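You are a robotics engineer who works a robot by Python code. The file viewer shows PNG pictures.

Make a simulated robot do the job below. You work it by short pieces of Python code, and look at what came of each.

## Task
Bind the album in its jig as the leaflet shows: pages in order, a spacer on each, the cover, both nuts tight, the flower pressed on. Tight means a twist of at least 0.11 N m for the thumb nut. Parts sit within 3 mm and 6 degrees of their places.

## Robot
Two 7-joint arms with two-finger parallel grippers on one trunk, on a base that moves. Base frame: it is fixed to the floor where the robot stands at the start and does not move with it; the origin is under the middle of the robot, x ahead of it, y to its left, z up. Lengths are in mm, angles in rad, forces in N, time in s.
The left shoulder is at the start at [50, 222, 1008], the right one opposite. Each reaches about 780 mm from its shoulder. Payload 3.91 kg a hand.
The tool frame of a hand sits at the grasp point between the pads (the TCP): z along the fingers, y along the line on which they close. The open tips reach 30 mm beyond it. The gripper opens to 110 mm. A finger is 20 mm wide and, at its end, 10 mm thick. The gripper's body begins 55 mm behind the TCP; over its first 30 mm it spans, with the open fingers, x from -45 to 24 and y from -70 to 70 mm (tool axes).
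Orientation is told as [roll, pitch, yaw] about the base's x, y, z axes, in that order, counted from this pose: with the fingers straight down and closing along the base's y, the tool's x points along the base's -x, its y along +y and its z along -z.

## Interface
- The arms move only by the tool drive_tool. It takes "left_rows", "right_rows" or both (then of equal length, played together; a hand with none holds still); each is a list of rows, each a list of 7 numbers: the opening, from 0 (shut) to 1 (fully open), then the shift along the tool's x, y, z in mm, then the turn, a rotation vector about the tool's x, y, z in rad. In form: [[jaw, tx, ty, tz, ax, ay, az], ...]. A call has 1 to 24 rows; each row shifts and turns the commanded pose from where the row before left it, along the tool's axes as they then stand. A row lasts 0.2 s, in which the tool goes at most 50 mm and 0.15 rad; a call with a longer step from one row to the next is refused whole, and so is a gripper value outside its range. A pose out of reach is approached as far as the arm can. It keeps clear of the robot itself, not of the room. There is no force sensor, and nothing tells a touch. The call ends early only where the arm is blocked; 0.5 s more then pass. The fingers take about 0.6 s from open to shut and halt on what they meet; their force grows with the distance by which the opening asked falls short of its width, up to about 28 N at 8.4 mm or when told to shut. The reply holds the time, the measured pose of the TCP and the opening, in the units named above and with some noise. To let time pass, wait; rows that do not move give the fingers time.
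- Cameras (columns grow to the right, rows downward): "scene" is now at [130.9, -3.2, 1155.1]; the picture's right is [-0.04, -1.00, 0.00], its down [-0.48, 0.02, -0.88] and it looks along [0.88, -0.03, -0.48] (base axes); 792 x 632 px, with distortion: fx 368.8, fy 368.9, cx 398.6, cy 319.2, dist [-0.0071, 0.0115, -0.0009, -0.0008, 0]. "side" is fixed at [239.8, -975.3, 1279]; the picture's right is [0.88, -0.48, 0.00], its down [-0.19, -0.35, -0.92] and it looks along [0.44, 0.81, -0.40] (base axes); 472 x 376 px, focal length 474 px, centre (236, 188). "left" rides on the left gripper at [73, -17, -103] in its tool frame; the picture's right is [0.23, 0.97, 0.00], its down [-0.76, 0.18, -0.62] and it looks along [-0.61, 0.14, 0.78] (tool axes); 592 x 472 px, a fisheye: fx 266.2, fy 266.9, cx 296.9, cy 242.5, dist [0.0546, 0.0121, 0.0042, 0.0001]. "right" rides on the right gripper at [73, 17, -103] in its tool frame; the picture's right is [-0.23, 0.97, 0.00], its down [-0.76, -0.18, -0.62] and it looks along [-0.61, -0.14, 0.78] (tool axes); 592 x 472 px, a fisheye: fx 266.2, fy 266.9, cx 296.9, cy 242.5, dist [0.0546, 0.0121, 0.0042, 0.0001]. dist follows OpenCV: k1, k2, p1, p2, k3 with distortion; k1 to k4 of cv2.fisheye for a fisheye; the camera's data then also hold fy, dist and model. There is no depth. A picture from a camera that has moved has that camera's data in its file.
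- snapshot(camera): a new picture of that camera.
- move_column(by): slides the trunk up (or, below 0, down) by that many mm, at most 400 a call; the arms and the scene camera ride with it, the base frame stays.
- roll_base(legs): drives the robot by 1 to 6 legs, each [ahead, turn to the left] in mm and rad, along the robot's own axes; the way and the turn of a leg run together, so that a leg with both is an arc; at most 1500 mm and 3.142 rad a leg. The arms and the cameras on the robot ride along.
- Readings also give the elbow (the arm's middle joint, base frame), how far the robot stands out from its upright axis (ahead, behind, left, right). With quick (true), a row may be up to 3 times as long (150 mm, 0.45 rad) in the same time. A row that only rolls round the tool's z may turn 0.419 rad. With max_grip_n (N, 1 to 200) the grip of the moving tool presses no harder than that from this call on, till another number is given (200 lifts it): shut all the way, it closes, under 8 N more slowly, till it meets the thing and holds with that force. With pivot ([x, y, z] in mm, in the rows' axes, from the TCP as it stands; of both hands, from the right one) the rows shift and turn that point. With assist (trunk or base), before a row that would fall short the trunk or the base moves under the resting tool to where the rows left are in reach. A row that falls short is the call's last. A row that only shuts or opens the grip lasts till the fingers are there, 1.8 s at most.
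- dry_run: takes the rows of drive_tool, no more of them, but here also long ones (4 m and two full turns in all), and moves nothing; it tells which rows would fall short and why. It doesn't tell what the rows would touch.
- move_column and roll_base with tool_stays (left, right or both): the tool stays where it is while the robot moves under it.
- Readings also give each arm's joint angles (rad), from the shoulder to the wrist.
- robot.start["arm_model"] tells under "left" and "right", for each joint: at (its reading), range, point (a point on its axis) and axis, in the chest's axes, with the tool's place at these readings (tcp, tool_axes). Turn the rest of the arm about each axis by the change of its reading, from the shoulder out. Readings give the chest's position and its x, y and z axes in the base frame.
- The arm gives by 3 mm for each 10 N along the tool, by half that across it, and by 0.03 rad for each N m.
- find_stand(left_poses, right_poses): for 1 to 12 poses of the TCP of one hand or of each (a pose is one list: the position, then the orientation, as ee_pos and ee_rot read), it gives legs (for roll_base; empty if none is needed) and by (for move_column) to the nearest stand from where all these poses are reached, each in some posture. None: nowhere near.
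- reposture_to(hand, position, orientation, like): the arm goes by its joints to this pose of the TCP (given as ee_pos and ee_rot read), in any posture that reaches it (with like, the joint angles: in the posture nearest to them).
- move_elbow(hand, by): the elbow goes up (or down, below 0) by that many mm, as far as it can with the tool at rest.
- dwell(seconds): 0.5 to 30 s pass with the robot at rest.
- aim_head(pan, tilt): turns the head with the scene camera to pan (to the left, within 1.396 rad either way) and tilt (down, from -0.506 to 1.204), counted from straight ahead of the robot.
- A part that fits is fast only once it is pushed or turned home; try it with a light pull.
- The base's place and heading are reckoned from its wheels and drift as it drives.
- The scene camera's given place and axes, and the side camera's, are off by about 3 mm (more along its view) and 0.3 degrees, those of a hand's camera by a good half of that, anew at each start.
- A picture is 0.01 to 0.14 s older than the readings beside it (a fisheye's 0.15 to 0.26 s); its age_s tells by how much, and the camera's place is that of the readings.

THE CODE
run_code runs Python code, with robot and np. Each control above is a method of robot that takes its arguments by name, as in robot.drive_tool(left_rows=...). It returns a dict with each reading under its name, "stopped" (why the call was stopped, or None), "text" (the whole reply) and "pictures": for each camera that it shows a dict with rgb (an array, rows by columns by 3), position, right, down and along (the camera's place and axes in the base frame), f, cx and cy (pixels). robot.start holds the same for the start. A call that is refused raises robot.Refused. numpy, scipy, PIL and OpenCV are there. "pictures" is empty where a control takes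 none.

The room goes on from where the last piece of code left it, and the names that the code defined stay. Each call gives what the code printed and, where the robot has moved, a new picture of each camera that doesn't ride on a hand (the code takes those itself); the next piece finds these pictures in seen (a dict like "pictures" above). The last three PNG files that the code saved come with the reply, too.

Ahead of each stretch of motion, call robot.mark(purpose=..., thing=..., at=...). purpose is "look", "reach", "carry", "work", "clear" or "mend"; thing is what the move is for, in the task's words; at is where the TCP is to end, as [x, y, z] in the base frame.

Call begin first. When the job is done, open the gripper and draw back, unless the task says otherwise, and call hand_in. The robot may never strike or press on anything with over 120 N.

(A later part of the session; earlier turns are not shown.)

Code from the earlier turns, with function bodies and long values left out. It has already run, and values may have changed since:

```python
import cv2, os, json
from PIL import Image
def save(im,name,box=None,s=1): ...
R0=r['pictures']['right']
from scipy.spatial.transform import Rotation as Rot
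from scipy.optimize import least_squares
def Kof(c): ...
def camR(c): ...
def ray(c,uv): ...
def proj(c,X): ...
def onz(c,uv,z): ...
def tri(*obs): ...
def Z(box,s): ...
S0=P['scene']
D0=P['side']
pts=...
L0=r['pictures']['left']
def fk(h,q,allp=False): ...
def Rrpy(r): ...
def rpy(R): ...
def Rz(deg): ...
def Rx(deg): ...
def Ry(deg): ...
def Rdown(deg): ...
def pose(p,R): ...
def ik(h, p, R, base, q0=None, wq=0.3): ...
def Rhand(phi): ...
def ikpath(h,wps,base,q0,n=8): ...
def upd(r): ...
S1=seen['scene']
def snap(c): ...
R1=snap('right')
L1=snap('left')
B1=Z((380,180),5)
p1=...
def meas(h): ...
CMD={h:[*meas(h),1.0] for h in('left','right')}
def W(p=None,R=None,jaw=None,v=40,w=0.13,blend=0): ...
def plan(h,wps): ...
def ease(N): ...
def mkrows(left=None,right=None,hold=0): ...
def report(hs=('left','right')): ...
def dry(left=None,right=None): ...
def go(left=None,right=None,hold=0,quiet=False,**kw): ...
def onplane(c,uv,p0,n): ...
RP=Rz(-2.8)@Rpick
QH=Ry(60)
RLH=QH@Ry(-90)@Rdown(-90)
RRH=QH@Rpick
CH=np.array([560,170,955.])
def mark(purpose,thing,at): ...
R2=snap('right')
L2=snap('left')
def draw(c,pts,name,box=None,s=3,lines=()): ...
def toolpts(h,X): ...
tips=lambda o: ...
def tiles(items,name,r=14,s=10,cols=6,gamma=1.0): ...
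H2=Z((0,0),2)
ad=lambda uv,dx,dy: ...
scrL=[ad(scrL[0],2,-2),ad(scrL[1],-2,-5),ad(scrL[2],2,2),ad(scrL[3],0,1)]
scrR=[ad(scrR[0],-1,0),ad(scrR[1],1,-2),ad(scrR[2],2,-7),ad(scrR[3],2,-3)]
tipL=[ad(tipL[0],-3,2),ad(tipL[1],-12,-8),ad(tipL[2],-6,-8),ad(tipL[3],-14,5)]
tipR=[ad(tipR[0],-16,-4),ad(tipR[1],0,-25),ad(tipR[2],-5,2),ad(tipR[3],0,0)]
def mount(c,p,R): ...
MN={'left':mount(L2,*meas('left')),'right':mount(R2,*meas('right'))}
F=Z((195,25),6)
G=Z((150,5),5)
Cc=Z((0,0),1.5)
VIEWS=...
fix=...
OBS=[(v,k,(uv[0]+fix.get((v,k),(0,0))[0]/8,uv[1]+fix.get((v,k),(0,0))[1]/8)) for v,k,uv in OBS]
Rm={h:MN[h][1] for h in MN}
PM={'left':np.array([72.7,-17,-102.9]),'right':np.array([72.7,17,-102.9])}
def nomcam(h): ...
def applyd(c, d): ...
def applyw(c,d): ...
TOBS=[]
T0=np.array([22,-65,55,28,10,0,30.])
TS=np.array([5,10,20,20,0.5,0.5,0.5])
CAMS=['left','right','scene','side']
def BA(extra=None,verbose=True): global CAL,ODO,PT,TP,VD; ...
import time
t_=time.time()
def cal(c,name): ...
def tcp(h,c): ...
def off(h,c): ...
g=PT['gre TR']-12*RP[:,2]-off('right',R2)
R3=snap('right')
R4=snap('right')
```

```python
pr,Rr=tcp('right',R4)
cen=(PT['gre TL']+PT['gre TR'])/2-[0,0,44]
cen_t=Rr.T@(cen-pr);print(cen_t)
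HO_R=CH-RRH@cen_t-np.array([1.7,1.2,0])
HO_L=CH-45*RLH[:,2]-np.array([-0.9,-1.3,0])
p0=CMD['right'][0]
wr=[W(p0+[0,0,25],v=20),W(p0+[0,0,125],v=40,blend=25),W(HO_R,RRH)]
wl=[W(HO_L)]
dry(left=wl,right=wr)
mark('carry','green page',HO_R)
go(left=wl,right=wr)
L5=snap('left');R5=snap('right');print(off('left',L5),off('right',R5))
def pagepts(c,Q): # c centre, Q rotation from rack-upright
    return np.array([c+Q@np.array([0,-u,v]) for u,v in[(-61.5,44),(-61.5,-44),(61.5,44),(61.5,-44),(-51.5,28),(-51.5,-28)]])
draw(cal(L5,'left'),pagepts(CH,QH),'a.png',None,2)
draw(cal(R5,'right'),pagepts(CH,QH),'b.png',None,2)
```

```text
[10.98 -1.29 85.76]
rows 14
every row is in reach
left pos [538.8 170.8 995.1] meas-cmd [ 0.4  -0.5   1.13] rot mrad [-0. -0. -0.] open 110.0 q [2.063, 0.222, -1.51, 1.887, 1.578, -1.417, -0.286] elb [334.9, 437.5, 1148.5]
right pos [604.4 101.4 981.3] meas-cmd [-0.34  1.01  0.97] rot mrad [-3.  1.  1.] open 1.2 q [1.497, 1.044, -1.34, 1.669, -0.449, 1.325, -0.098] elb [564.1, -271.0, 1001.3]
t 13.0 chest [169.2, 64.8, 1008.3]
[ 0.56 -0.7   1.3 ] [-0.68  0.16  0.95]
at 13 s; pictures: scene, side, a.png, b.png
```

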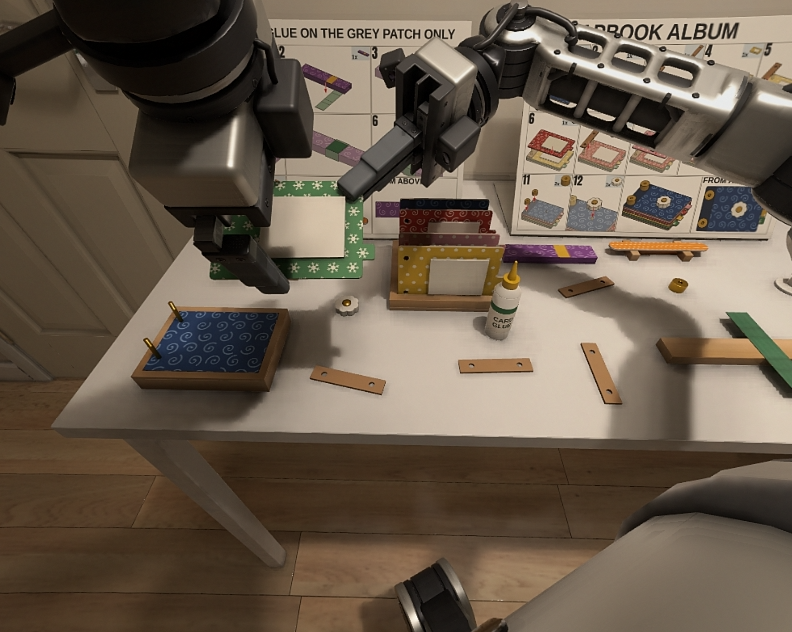

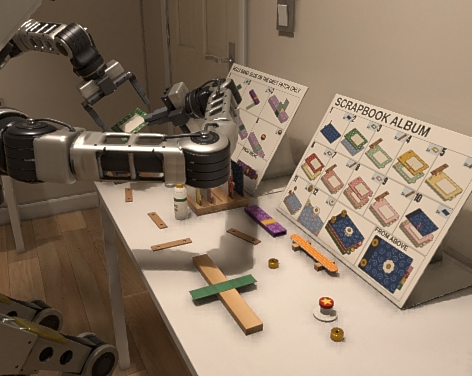

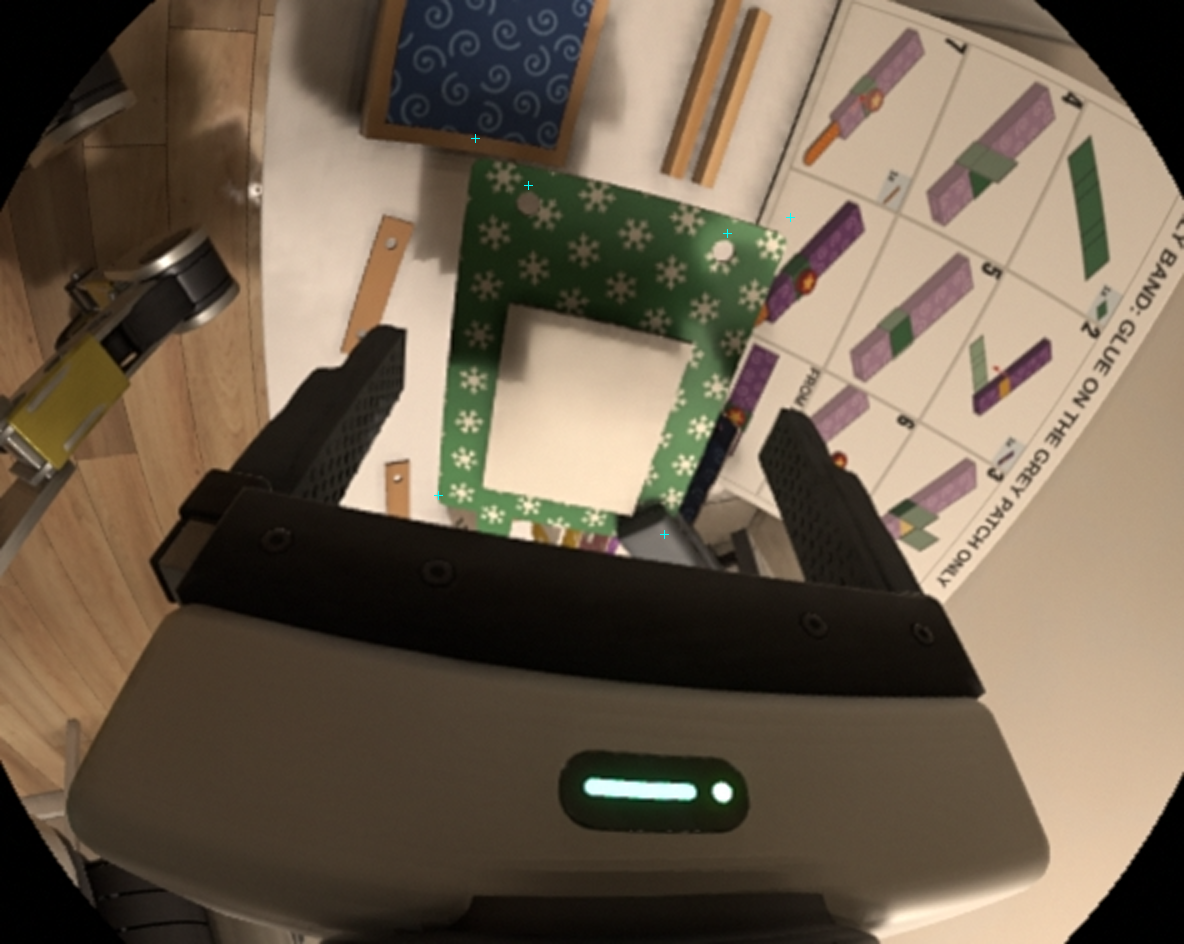

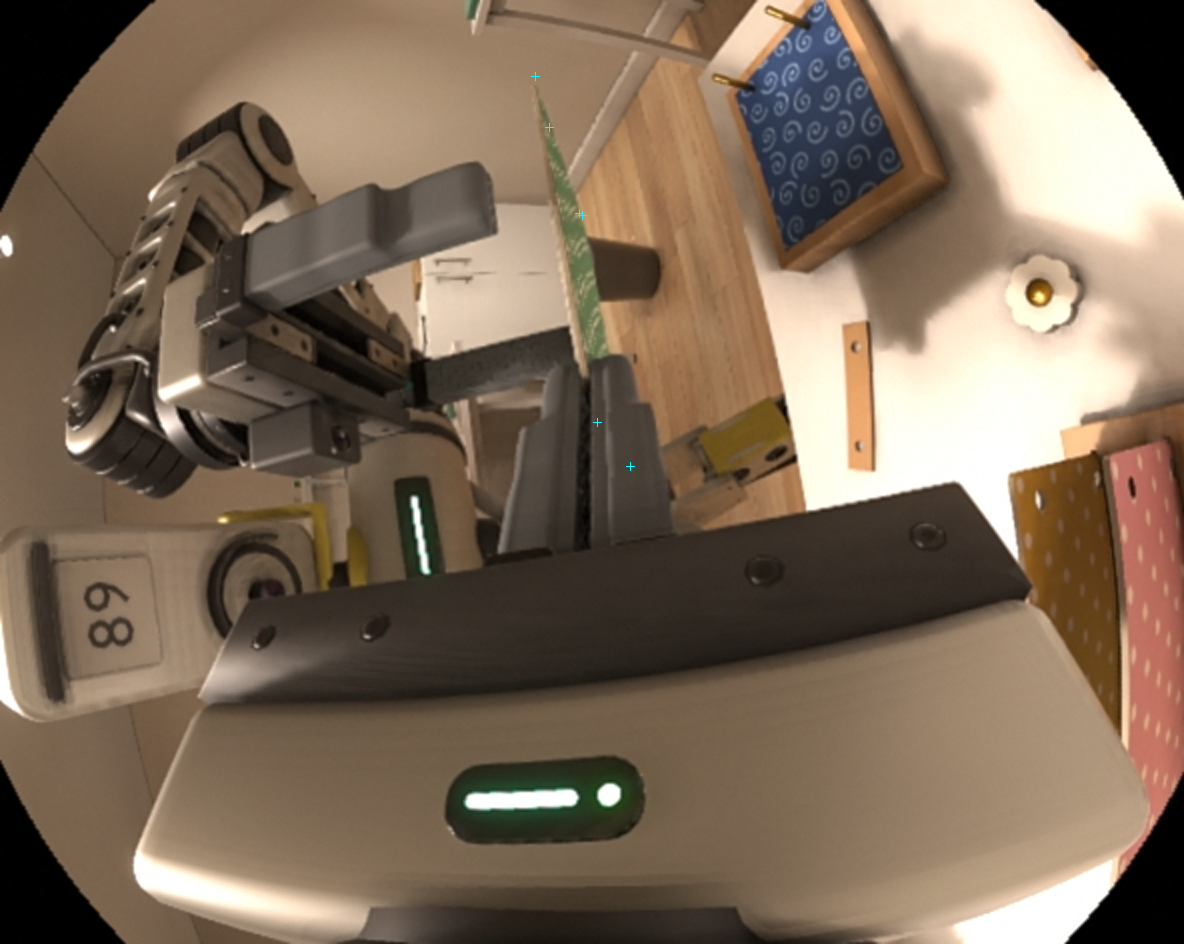

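```python
S5=seen['scene'];D5=seen['side']
def zoom(c,name,box,s,gamma=1.0):
    im=c['rgb'][box[1]:box[3],box[0]:box[2]].astype(float)
    im=(255*(im/255)**gamma).astype(np.uint8)
    Image.fromarray(cv2.resize(im,None,fx=s,fy=s,interpolation=cv2.INTER_CUBIC)).save(name);return Z(box,s)
zl=zoom(L5,'a.png',(205,65,410,285),6,0.7)
zr=zoom(R5,'b.png',(215,0,480,200),5,1.0)
zs=zoom(S5,'c.png',(195,165,395,300),6,0.8)
```

```text
at 13 s; pictures: a.png, b.png, c.png
```

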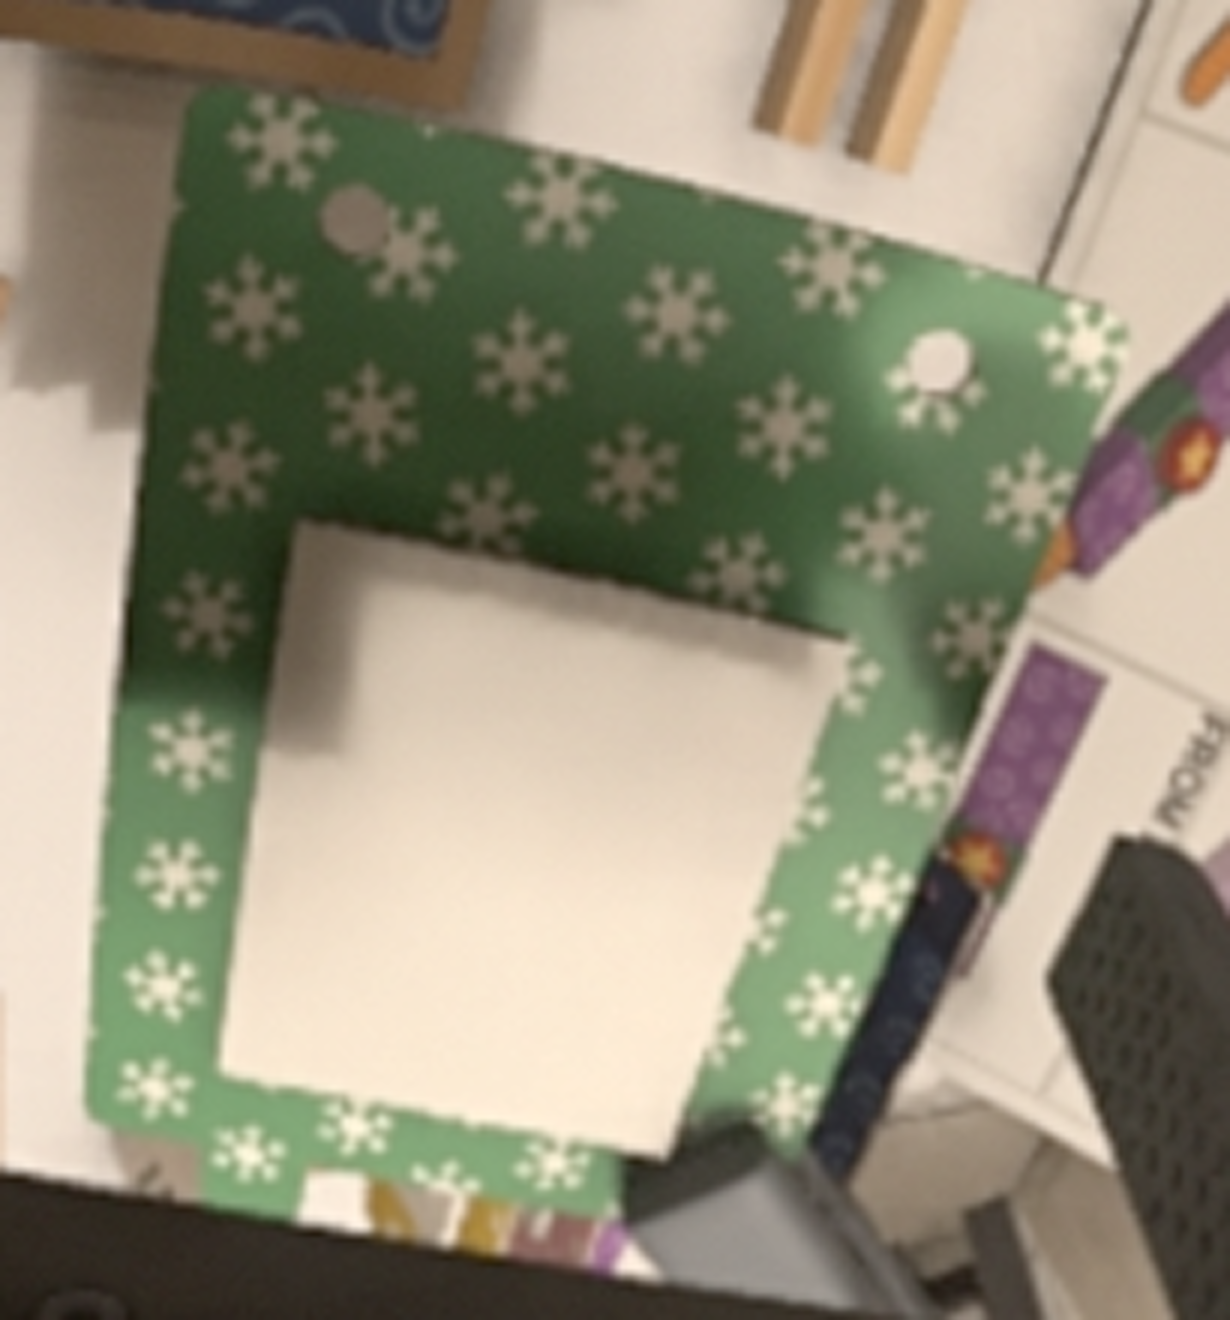

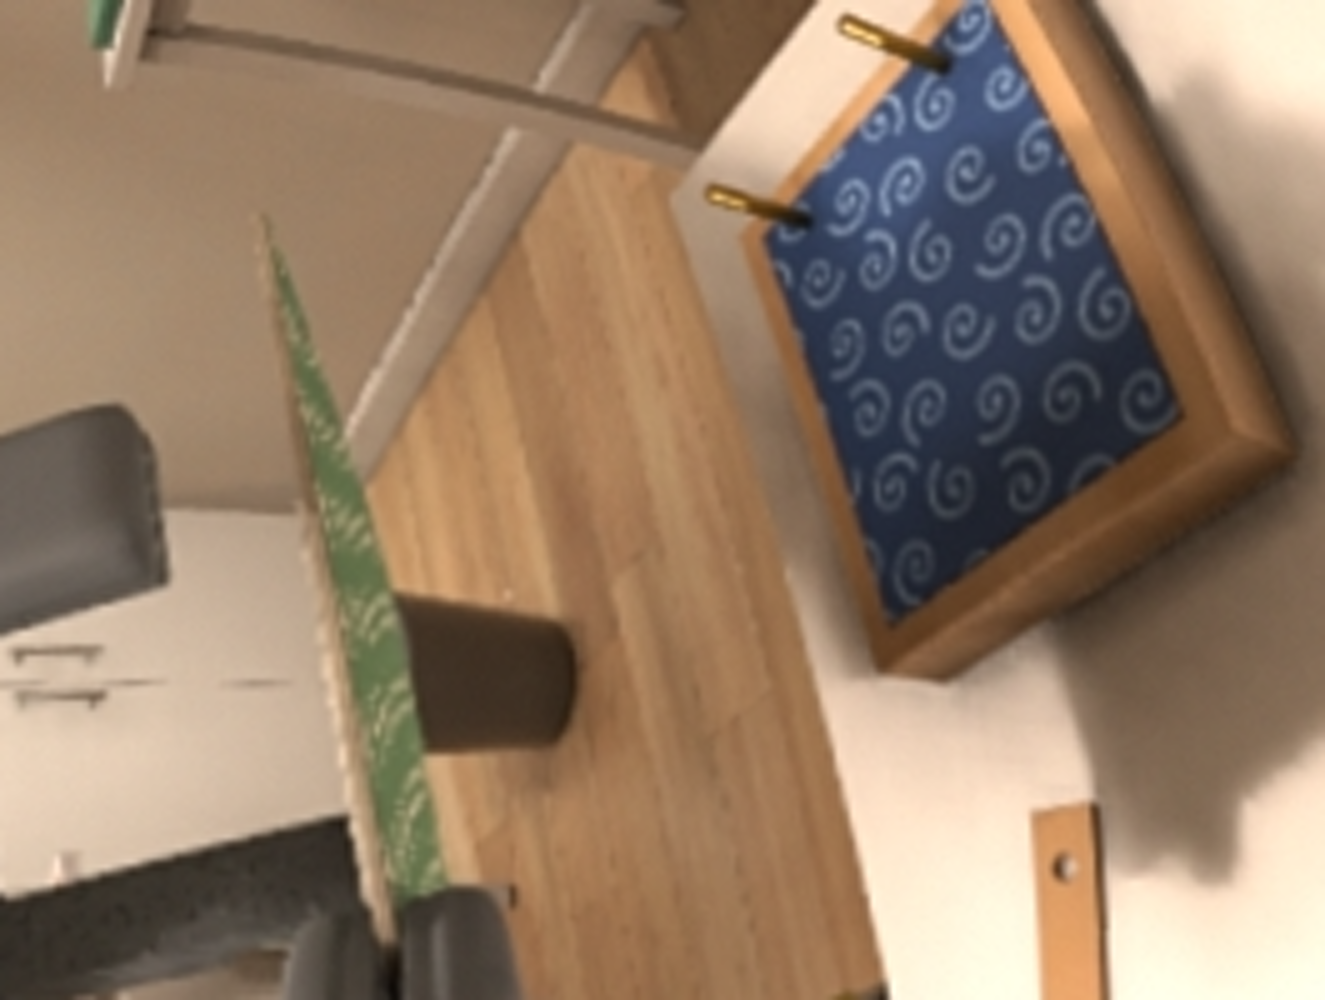

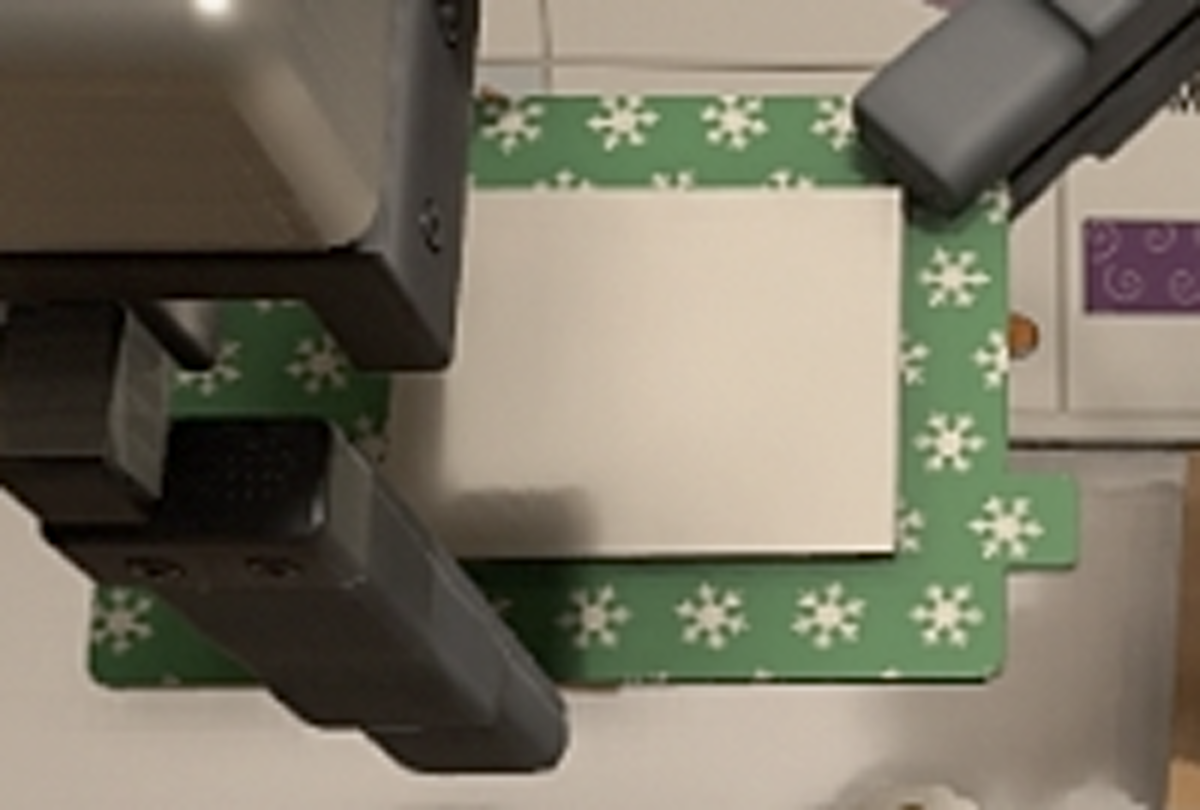

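```python
# page frame: a = toward hole end (left tool x), b = top edge (left tool y), c = into the page (left tool z); origin centre of front face
def frame(x,p0,R0): return p0+R0@x[:3],R0@Rot.from_rotvec(x[3:6]).as_matrix()
cL,cR,cS=cal(L5,'left'),cal(R5,'right'),cal(S5,'scene')
def backp(c,uv,p,R,h=0):
    return R.T@(onplane(c,uv,p+h*R[:,2],R[:,2])-p)
ed=[(cL,zl,1,-1,[(183,130),(160,320),(130,600),(105,850),(86,1080)]),(cL,zl,0,1,[(250,90),(450,128),(650,176),(880,238),(1090,300)]),
(cL,zl,1,1,[(1118,385),(1040,568),(960,780),(880,960),(820,1110)]),(cL,zl,0,-1,[(120,1126),(190,1139),(330,1168),(480,1189),(610,1206)]),
(cS,zs,1,-1,[(130,683),(650,679),(960,677)]),(cS,zs,0,1,[(90,640)]),(cS,zs,1,1,[(520,97),(800,96)]),(cS,zs,0,-1,[(1008,250),(1007,430),(1003,620)])]
def f(x):
    p,R=frame(x,CH,RLH);Lh,Wh,ha,hb,m0,m1,mw,mh=x[6:14];r=[]
    for c,z,ax,sg,us in ed:
        for u in us:r.append((backp(c,z(*u),p,R)[ax]-sg*(Lh,Wh)[ax])/(0.2 if c is cL else 0.6))
    for c,z,X,u,s in[(cL,zl,(ha,-hb,0),(355,219),.3),(cL,zl,(ha,hb,0),(941,362),.3),(cL,zl,(m0,-mw,-mh),(298,521),.4),(cL,zl,(m0,mw,-mh),(855,641),.4),(cL,zl,(m1,mw,-mh),(669,1161),.4),(cL,zl,(m1,-mw,-mh),(218,1073),.4),(cS,zs,(m1,mw,-mh),(903,188),1),(cS,zs,(m1,-mw,-mh),(895,552),1),(cR,zr,(Lh-1,Wh-1,0.7),(257,213),1.),(cR,zr,(Lh-1,-Wh+1,1.4),(403,615),1.5)]:
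        r+=list((proj(c,p+R@np.array(X))-z(*u))/s)
    line=proj(cR,p+np.array([[a,Wh,0.7] for a in np.linspace(-Lh,Lh,600)])@R.T)
    for u in[(283,385),(313,555),(350,760),(385,925)]:
        d=line-zr(*u);i=np.argmin(np.linalg.norm(d,axis=1));t=line[min(i+1,599)]-line[i-1];t/=np.linalg.norm(t);r.append((d[i][0]*t[1]-d[i][1]*t[0])/0.8)
    return np.array(r)
s=least_squares(f,[0,0,0,0,0,0,61.5,44,51.5,28,22,-47,28,2.5],loss='soft_l1');print(s.x[:3],np.degrees(s.x[3:6]),s.x[6:]);print(s.fun)
pp,Rp=frame(s.x,CH,RLH);pl,Rl=tcp('left',L5)
print('in left tool',Rl.T@(pp-pl),np.degrees(Rot.from_matrix(Rl.T@Rp).as_rotvec()))
print('post spacing',np.linalg.norm(PT['post_far_top']-PT['post_near_top']),[np.linalg.norm(PT[a]-PT[b]) for a,b in[('s1 hL','s1 hR'),('s2 hL','s2 hR'),('s3 hF','s3 hN'),('s4 hL','s4 hR')]])
draw(cR,np.vstack([toolpts('left',tips(110))]),'a.png',(200,60,320,200),8)
```

```text
[-3.61  0.55 -1.92] [-0.3  -0.08  0.11] [ 60.15  44.07  50.52  27.5   22.22 -46.28  27.57   3.23]
[ 0.03  1.67  3.1   1.96 -0.24  0.22  0.19 -0.9  -0.96  0.7   3.05 -0.36  2.25 -0.66  1.67 -0.44 -0.59 -3.78  0.69  5.19 -5.89 -5.86 -5.96  4.91 -4.47 -4.52
  0.41  0.13  0.51  0.48  0.21  0.6   0.04  0.43 -0.35  0.35  0.65  0.69 -2.48  0.44  0.46  1.26 -3.41  1.13 -3.78  0.21  2.14 -2.7  -7.64 -0.64 -0.62 -0.35
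  1.2 ]
in left tool [-4.24 -1.37 43.48] [-0.28 -0.11  0.04]
post spacing 55.66091824313267 [np.float64(56.002640513657994), np.float64(55.675307764112375), np.float64(55.4743254055674), np.float64(55.99890763099451)]
at 13 s; pictures: a.png
```

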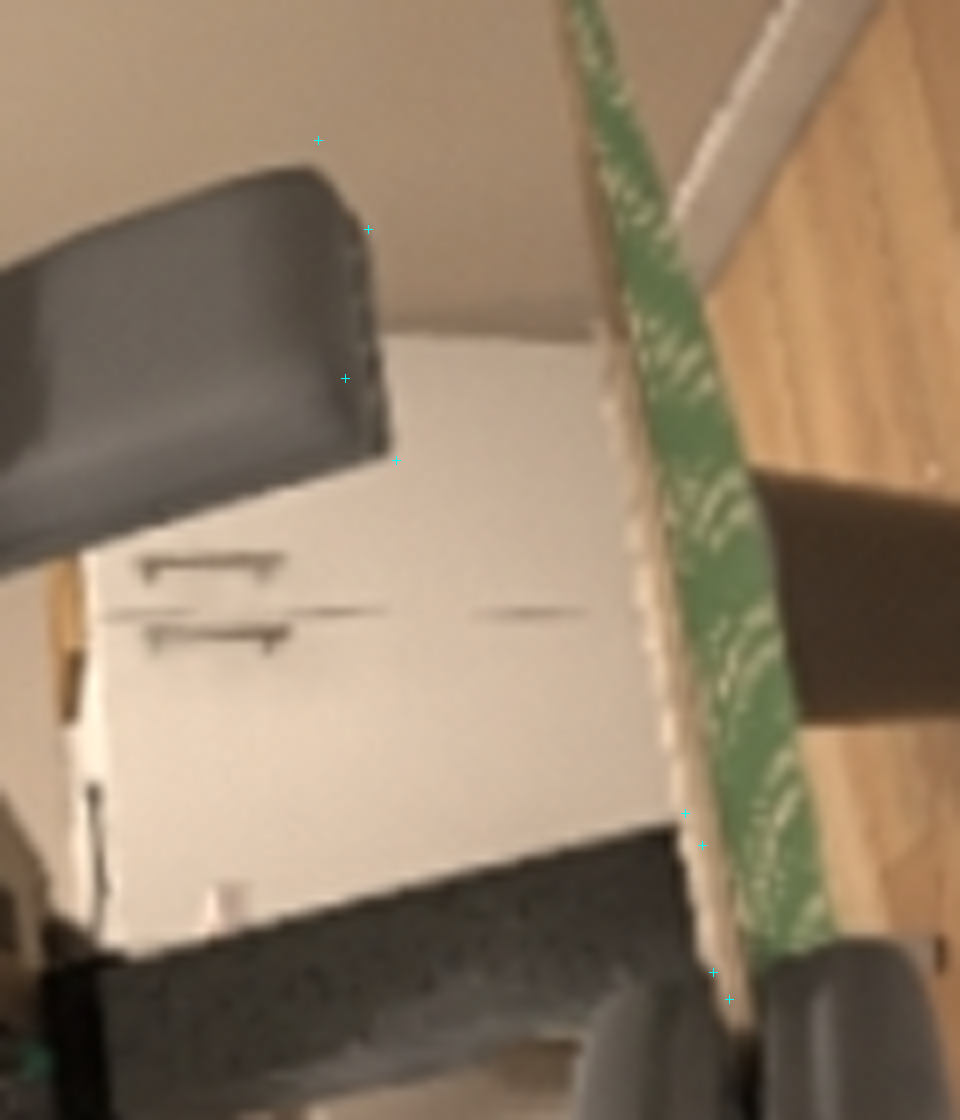

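```python
def f2(x):
    r=f(x);w=np.ones(len(r));w[19:28]=0.05;w[40:44]=0.05;w[46:48]=0.2
    return r*w
print(len(f(s.x)))
def f3(x):
    p,R=frame(x,CH,RLH);Lh,Wh,ha,hb,m0,m1,mw,mh=x[6:14];r=[]
    for c,z,ax,sg,us in ed[:4]:
        for u in us:r.append((backp(c,z(*u),p,R)[ax]-sg*(Lh,Wh)[ax])/0.2)
    for c,z,X,u,s in[(cL,zl,(ha,-hb,0),(355,219),.3),(cL,zl,(ha,hb,0),(941,362),.3),(cL,zl,(m0,-mw,-mh),(298,521),.4),(cL,zl,(m0,mw,-mh),(855,641),.4),(cL,zl,(m1,mw,-mh),(669,1161),.4),(cL,zl,(m1,-mw,-mh),(218,1073),.4)]:
        r+=list((proj(c,p+R@np.array(X))-z(*u))/s)
    line=proj(cR,p+np.array([[a,Wh,0.7] for a in np.linspace(-Lh,Lh,600)])@R.T)
    for u in[(283,385),(313,555),(350,760),(385,925)]:
        d=line-zr(*u);i=np.argmin(np.linalg.norm(d,axis=1));t=line[min(i+1,599)]-line[i-1];t/=np.linalg.norm(t);r.append((d[i][0]*t[1]-d[i][1]*t[0])/0.8)
    r.append((mh-2.8)/0.5)
    return np.array(r)
s=least_squares(f3,s.x,loss='soft_l1');print(s.x[:3],np.degrees(s.x[3:6]),s.x[6:]);print(s.fun)
pp,Rp=frame(s.x,CH,RLH)
print('in left tool',Rl.T@(pp-pl),np.degrees(Rot.from_matrix(Rl.T@Rp).as_rotvec()))
pr,Rr=tcp('right',R5);print('right tcp in page frame',Rp.T@(pr-pp),'right y axis',Rp.T@Rr[:,1]*57.3)
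print(proj(cR,pp+Rp@[s.x[6]-1,s.x[7]-1,.7]),zr(257,213))
```

```text
53
[-3.59  0.64 -2.11] [-0.22  0.1   0.05] [ 60.15  43.97  50.56  27.46  22.08 -47.34  27.68   2.61]
[-0.19  1.3   2.51  1.16 -1.3   0.52  0.39 -0.8  -0.97  0.57  2.76 -0.62  2.03 -0.84  1.52 -0.11 -0.36 -3.78  0.49  4.81  0.74  0.42  1.14 -0.04  0.37 -0.21
  0.63  0.54  0.42 -1.22  0.49  2.15 -0.22 -0.35 -0.24  1.18 -0.38]
in left tool [-4.21 -1.28 43.29] [-0.2   0.07 -0.01]
right tcp in page frame [-65.82  50.71   1.45] right y axis [-0.28 -0.26 57.3 ]
[265.78  44.47] (266.0, 42.2)
at 13 s; pictures: none, as the robot has not moved
```

```python
def rel(h,d,rot=None):
    p,R,j=CMD[h]
    return p+R@np.array(d,float),(R if rot is None else R@Rot.from_rotvec(rot).as_matrix())
p,R=rel('left',[-6,-1.3,19])
mark('reach','green page',p)
go(left=[W(p,jaw=102/110,v=12)])
R6=snap('right');L6=snap('left');print(off('left',L6))
draw(cal(R6,'right'),np.vstack([toolpts('left',tips(102))]),'a.png',(200,60,320,200),8)
save(L6['rgb'],'b.png',(150,0,450,290),4)
```

```text
left pos [547.5 164.8 976.7] meas-cmd [ 0.73 -0.5  -0.17] rot mrad [-0. -0. -0.] open 101.9 q [2.03, 0.192, -1.541, 1.873, 1.534, -1.391, -0.272] elb [344.4, 430.7, 1141.0]
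t 13.8 chest [169.3, 64.8, 1008.3]
[1.25 0.19 0.94]
at 14 s; pictures: scene, side, a.png, b.png
```

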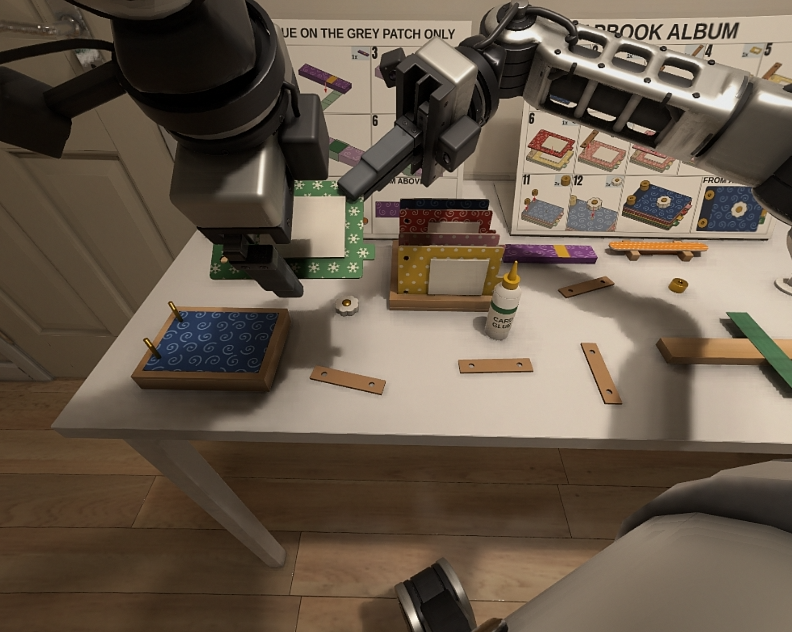

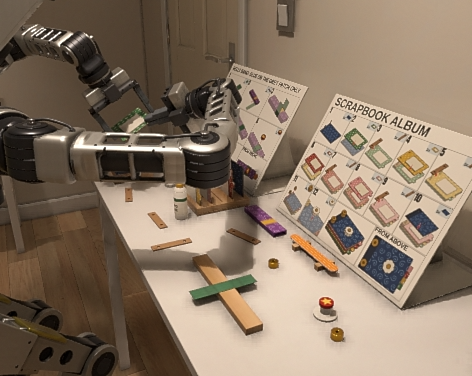

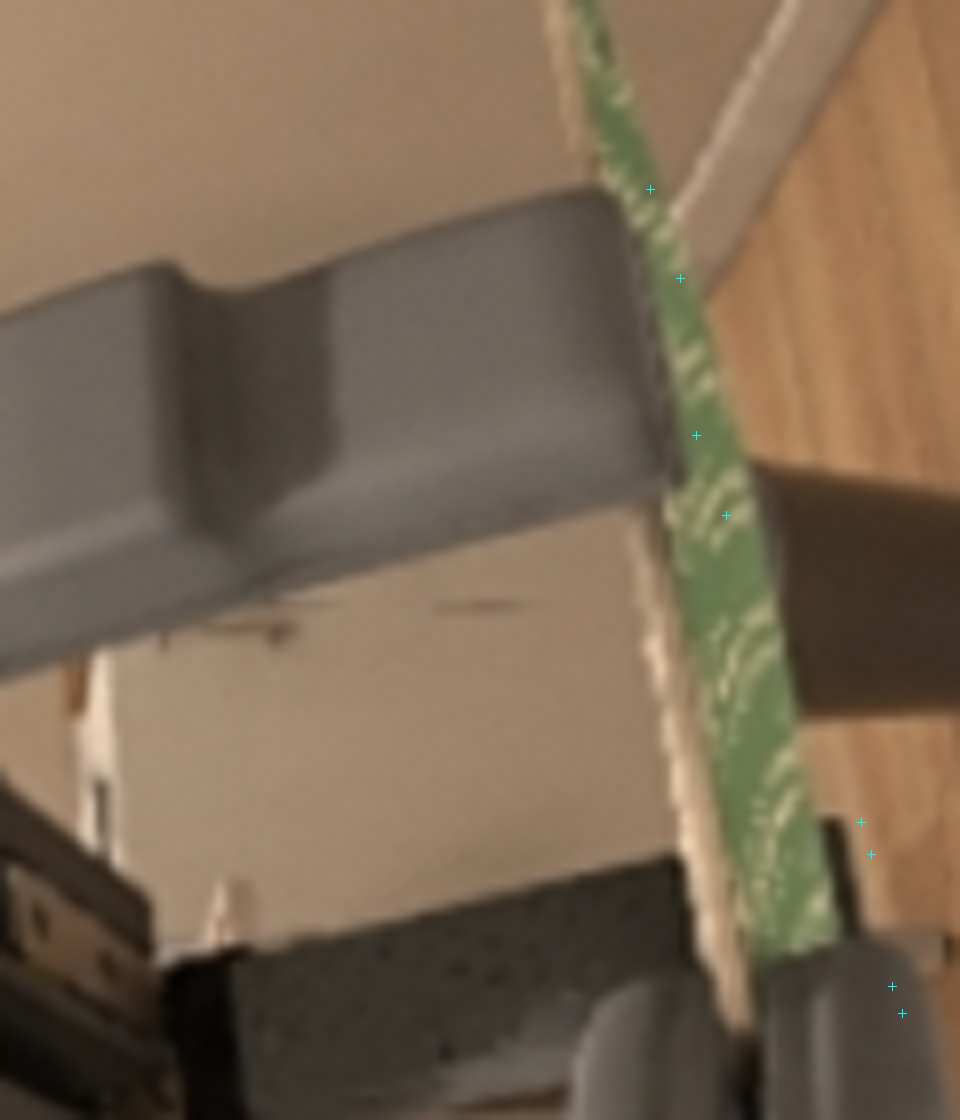

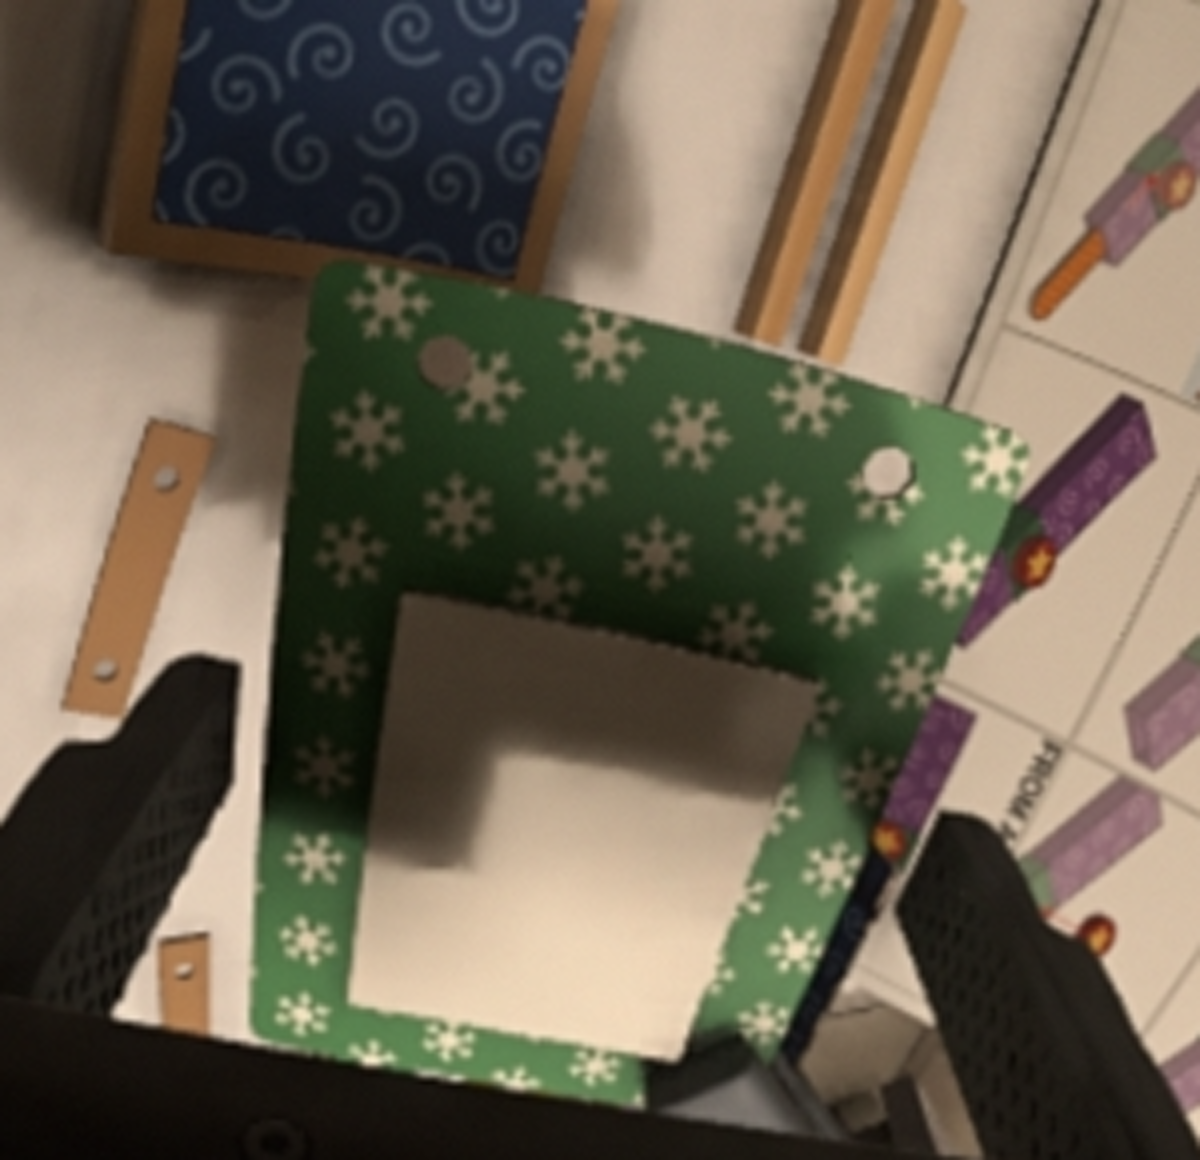

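```python
time.sleep(0.4)
r=robot.snapshot(camera='right');R6b=r['pictures']['right'];L6b=snap('left');print(R6b['age_s'],R6b['position'],R6['position'],L6b['position'],L6['position'])
def camtcp(h,c):
    R=camR(c)@Rm[h].T;return np.array(c['position'])-R@PM[h],R
p,R=camtcp('left',L6b)
draw(cal(R6b,'right'),p+np.array(tips(102))@R.T,'a.png',(200,60,320,200),8)
print(np.abs(R6b['rgb'].astype(int)-R6['rgb']).mean())
```

```text
0.179 [ 720.1   79.8 1028.7] [ 720.1   79.8 1028.7] [ 482.5  238.9 1059.6] [ 482.5  238.9 1059.6]
8.203762024736601
at 14 s; pictures: a.png
```

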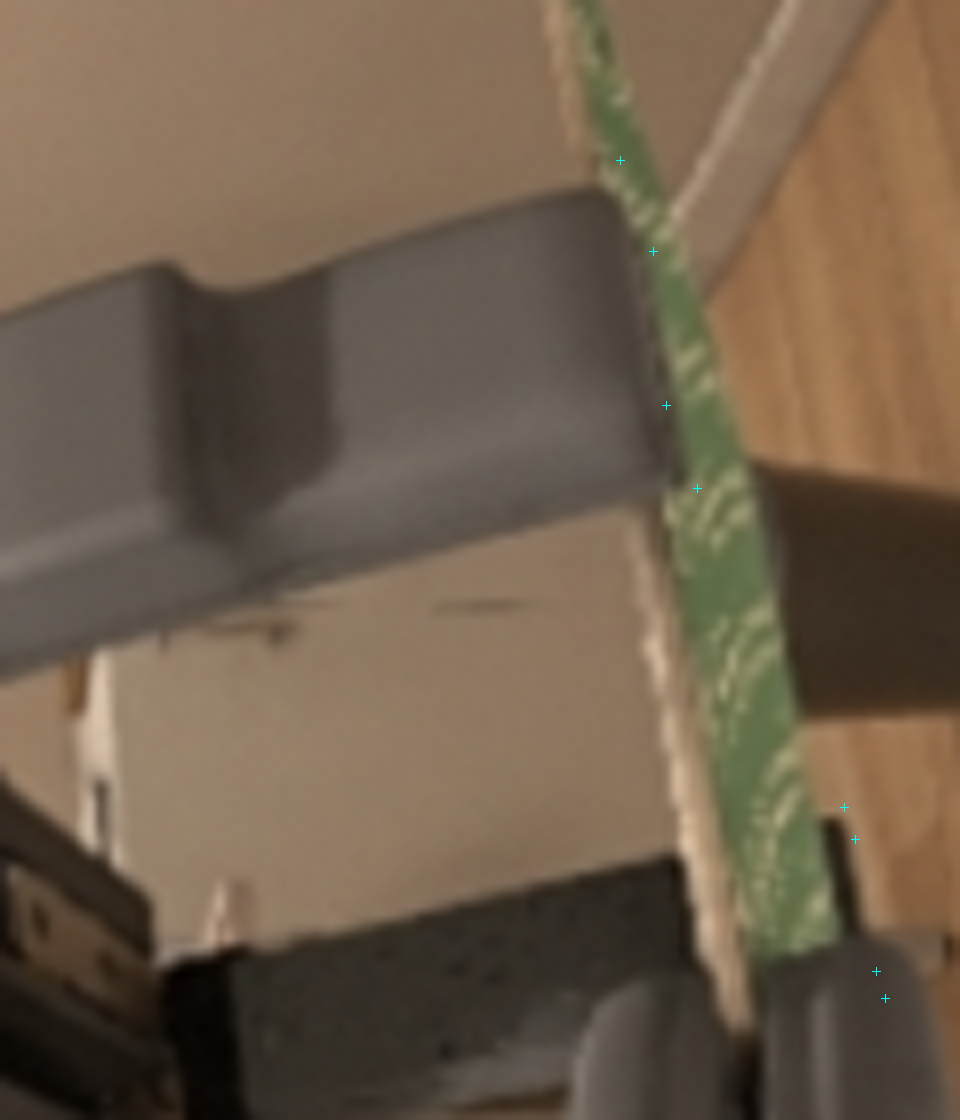

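```python
from scipy.ndimage import map_coordinates,gaussian_filter
def toolcam(h,img):
    c=applyd(nomcam(h),CAL[h]);c['rgb']=img['rgb'];return c
def seg(a,b,n): 
    a=np.array(a,float);b=np.array(b,float);t=(b-a)/np.linalg.norm(b-a)
    return np.linspace(a,b,n),np.tile(t,(n,1))
def circ(c,r,n=24,a0=0,a1=2*np.pi):
    t=np.linspace(a0,a1,n,endpoint=False);return np.array(c)+r*np.c_[np.cos(t),np.sin(t),0*t],np.c_[-np.sin(t),np.cos(t),0*t]
def edges(c,X,T,rng,tw=1.5):
    im=gaussian_filter(np.sqrt(c['rgb'].astype(float)+4)*0+c['rgb'],(0.6,0.6,0))
    u=proj(c,X);t=proj(c,X+0.2*T)-u;t/=np.linalg.norm(t,axis=1)[:,None];n=np.c_[-t[:,1],t[:,0]]
    s=np.arange(-rng-1,rng+1.01,0.25);prof=0
    for k in(-tw,0,tw):
        P_=u[:,None]+s[None,:,None]*n[:,None]+k*t[:,None]
        prof=prof+np.stack([map_coordinates(im[...,ch],[P_[...,1],P_[...,0]],order=1,mode='nearest') for ch in range(3)],-1)/3
    g=np.linalg.norm(prof[:,6:]-prof[:,:-6],axis=2);s2=s[3:-3]
    gw=g*np.exp(-0.5*(s2/(rng*1.0))**2)
    i=np.clip(gw.argmax(1),1,len(s2)-2)
    o=np.zeros(len(u))
    for k in range(len(u)):
        a=max(i[k]-4,0);b=min(i[k]+5,len(s2));w=np.maximum(g[k,a:b]-0.6*g[k,a:b].max(),0);o[k]=(w*s2[a:b]).sum()/max(w.sum(),1e-9)
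    return u+o[:,None]*n,n,g[np.arange(len(u)),i]
def efit(c,model,x0,sig,rngs=(6,4,2.5,2),name=None,box=None,s=4,mask=None,gamma=0.7):
    """model(x)->(X,T); sig: prior sigmas around x0"""
    x0=np.array(x0,float);x=x0.copy();sig=np.array(sig,float)
    for rng in rngs:
        X,T=model(x);e,n,g=edges(c,X,T,rng,tw=0.7)
        w=np.clip(g/15,0,1)*(g>4)*(e[:,0]>2)*(e[:,1]>2)
        if mask is not None:w=w*mask(e)
        r=lambda y:np.r_[w*((proj(c,model(y)[0])-e)*n).sum(1)/0.4,(y-x0)/sig]
        so=least_squares(r,x,loss='cauchy',f_scale=max(rng/2.5,1),x_scale=sig);x=so.x
    res=((proj(c,model(x)[0])-e)*n).sum(1)
    if name:
        u=proj(c,model(x)[0])
        if box is None: box=(max(int(u[:,0].min())-15,0),max(int(u[:,1].min())-15,0),int(u[:,0].max())+15,int(u[:,1].max())+15)
        im=(255*(c['rgb'][box[1]:box[3],box[0]:box[2]]/255.)**gamma).astype(np.uint8);im=cv2.resize(im,None,fx=s,fy=s,interpolation=cv2.INTER_CUBIC)
        for a,ww,rr in zip((u-box[:2]+.5)*s-.5,w,res):cv2.circle(im,(int(round(a[0])),int(round(a[1]))),1,(0,255,255) if ww>.3 and abs(rr)<.8 else(255,0,255),-1)
        Image.fromarray(im).save(name)
    return x,float(np.median(np.abs(res[w>0]))),float(((np.abs(res)<.8)&(w>.3)).mean())
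PG=dict(L=61.1,W=44.65,ha=51.3,hb=27.9,hr=3.2,m0=22.4,m1=-48.1,mw=28.1,mh=2.6)
def pagemodel(G,mat=True,amin=-45):
    def m(x):
        L_,W_=G['L'],G['W']
        S=[seg((L_-5,-W_,0),(amin,-W_,0),40),seg((L_-5,W_,0),(max(amin,-30),W_,0),36),seg((L_,-W_+5,0),(L_,W_-5,0),30),
           circ((G['ha'],-G['hb'],0),x[6]),circ((G['ha'],G['hb'],0),x[6])]
        if mat:S+=[seg((G['m0'],-G['mw']+1,-G['mh']),(G['m0'],G['mw']-1,-G['mh']),14),seg((G['m1'],-G['mw']+1,-G['mh']),(G['m1'],G['mw']-8,-G['mh']),14),seg((G['m0']-1,-G['mw'],-G['mh']),(G['m1']+1,-G['mw'],-G['mh']),14),seg((G['m0']-1,G['mw'],-G['mh']),(G['m1']+8,G['mw'],-G['mh']),14)]
        R=Rot.from_rotvec(x[3:6]).as_matrix()
        return np.vstack([a for a,b in S])@R.T+x[:3],np.vstack([b for a,b in S])@R.T
    return m
def showx(x): return f'pos {x[0][:3]} rot deg {np.degrees(x[0][3:6])} extra {x[0][6:]} med {x[1]:.2f} inl {x[2]:.2f}'
SG=[5,5,5,.03,.03,.03,.3]
x5=efit(toolcam('left',L5),pagemodel(PG),[-4,-1,45,0,0,0,3.2],SG,name='a.png');print(showx(x5))
x6=efit(toolcam('left',L6),pagemodel(PG),[2,0,26,0,0,0,3.2],SG,name='b.png');print(showx(x6))
x6=efit(toolcam('left',L6b),pagemodel(PG),[2,0,26,0,0,0,3.2],SG);print(showx(x6))
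```

```text
pos [-5.12 -1.56 45.78] rot deg [-0.75  0.22 -0.03] extra [2.96] med 0.19 inl 0.93
pos [ 2.98 -2.51 28.64] rot deg [-0.34  0.3  -0.03] extra [3.01] med 0.21 inl 0.90
pos [ 2.97 -2.51 28.65] rot deg [-0.32  0.3  -0.02] extra [3.01] med 0.21 inl 0.89
at 14 s; pictures: a.png, b.png
```

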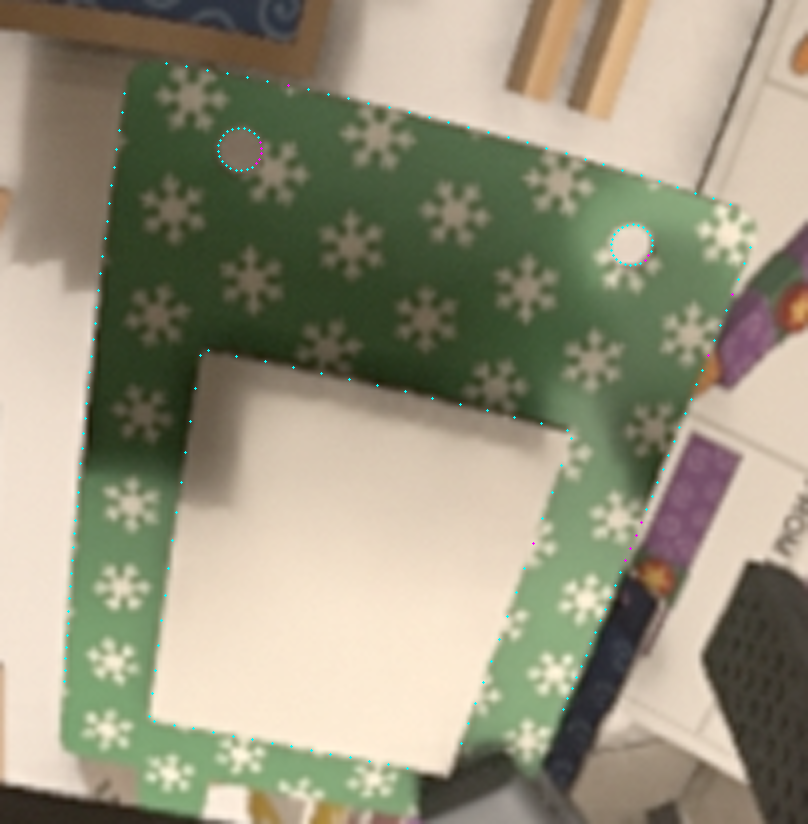

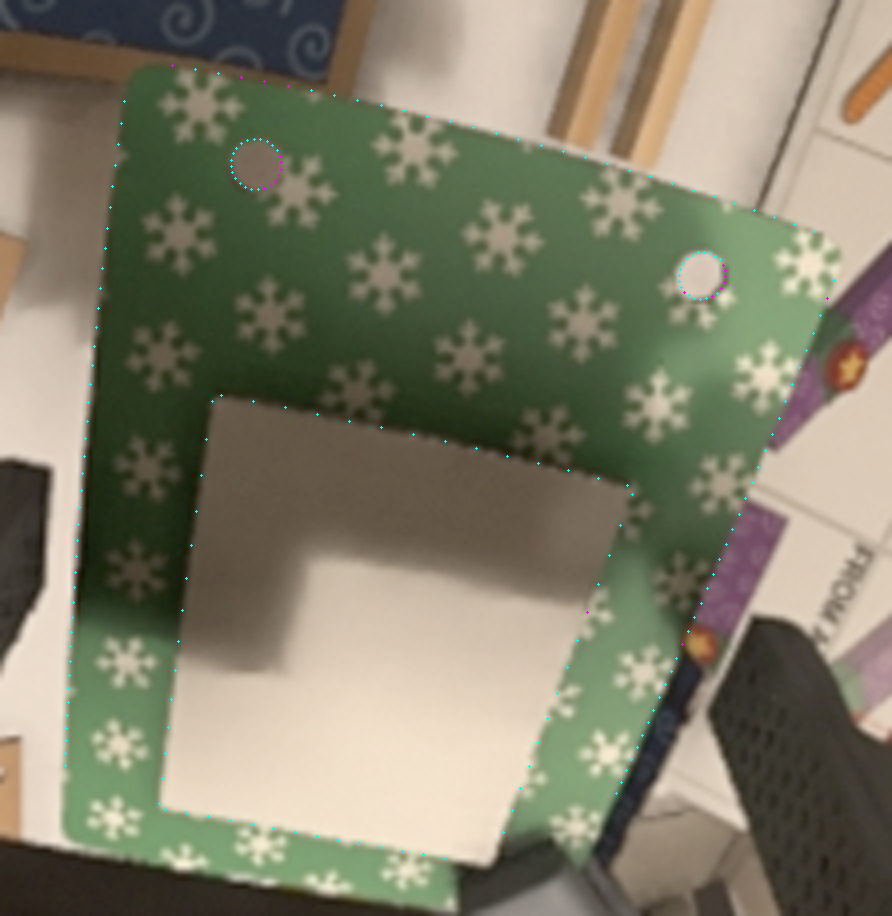

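```python
upd(robot.dwell(seconds=0.5));report()
R6c=snap('right');L6c=snap('left');print(off('left',L6c),off('right',R6c))
x6=efit(toolcam('left',L6c),pagemodel(PG),[2,0,26,0,0,0,3.0],SG);print(showx(x6))
p,R=tcp('left',L6c)
draw(cal(R6c,'right'),p+np.array(tips(102))@R.T,'a.png',(200,60,320,200),8)
```

```text
left pos [547.3 164.9 976.8] meas-cmd [ 0.53 -0.4  -0.07] rot mrad [-0. -0. -0.] open 101.9 q [2.032, 0.194, -1.541, 1.873, 1.534, -1.391, -0.272] elb [344.4, 430.7, 1141.0]
right pos [604.5 101.  981.5] meas-cmd [-0.24  0.61  1.17] rot mrad [-3. -0.  1.] open 1.2 q [1.497, 1.044, -1.34, 1.669, -0.449, 1.325, -0.099] elb [564.1, -271.0, 1001.3]
t 14.3 chest [169.3, 64.8, 1008.3]
[1.05 0.28 1.05] [-0.43  0.38  0.98]
pos [ 3.34 -1.82 24.74] rot deg [-0.16  0.44  0.04] extra [3.05] med 0.21 inl 0.88
at 14 s; pictures: scene, side, a.png
```

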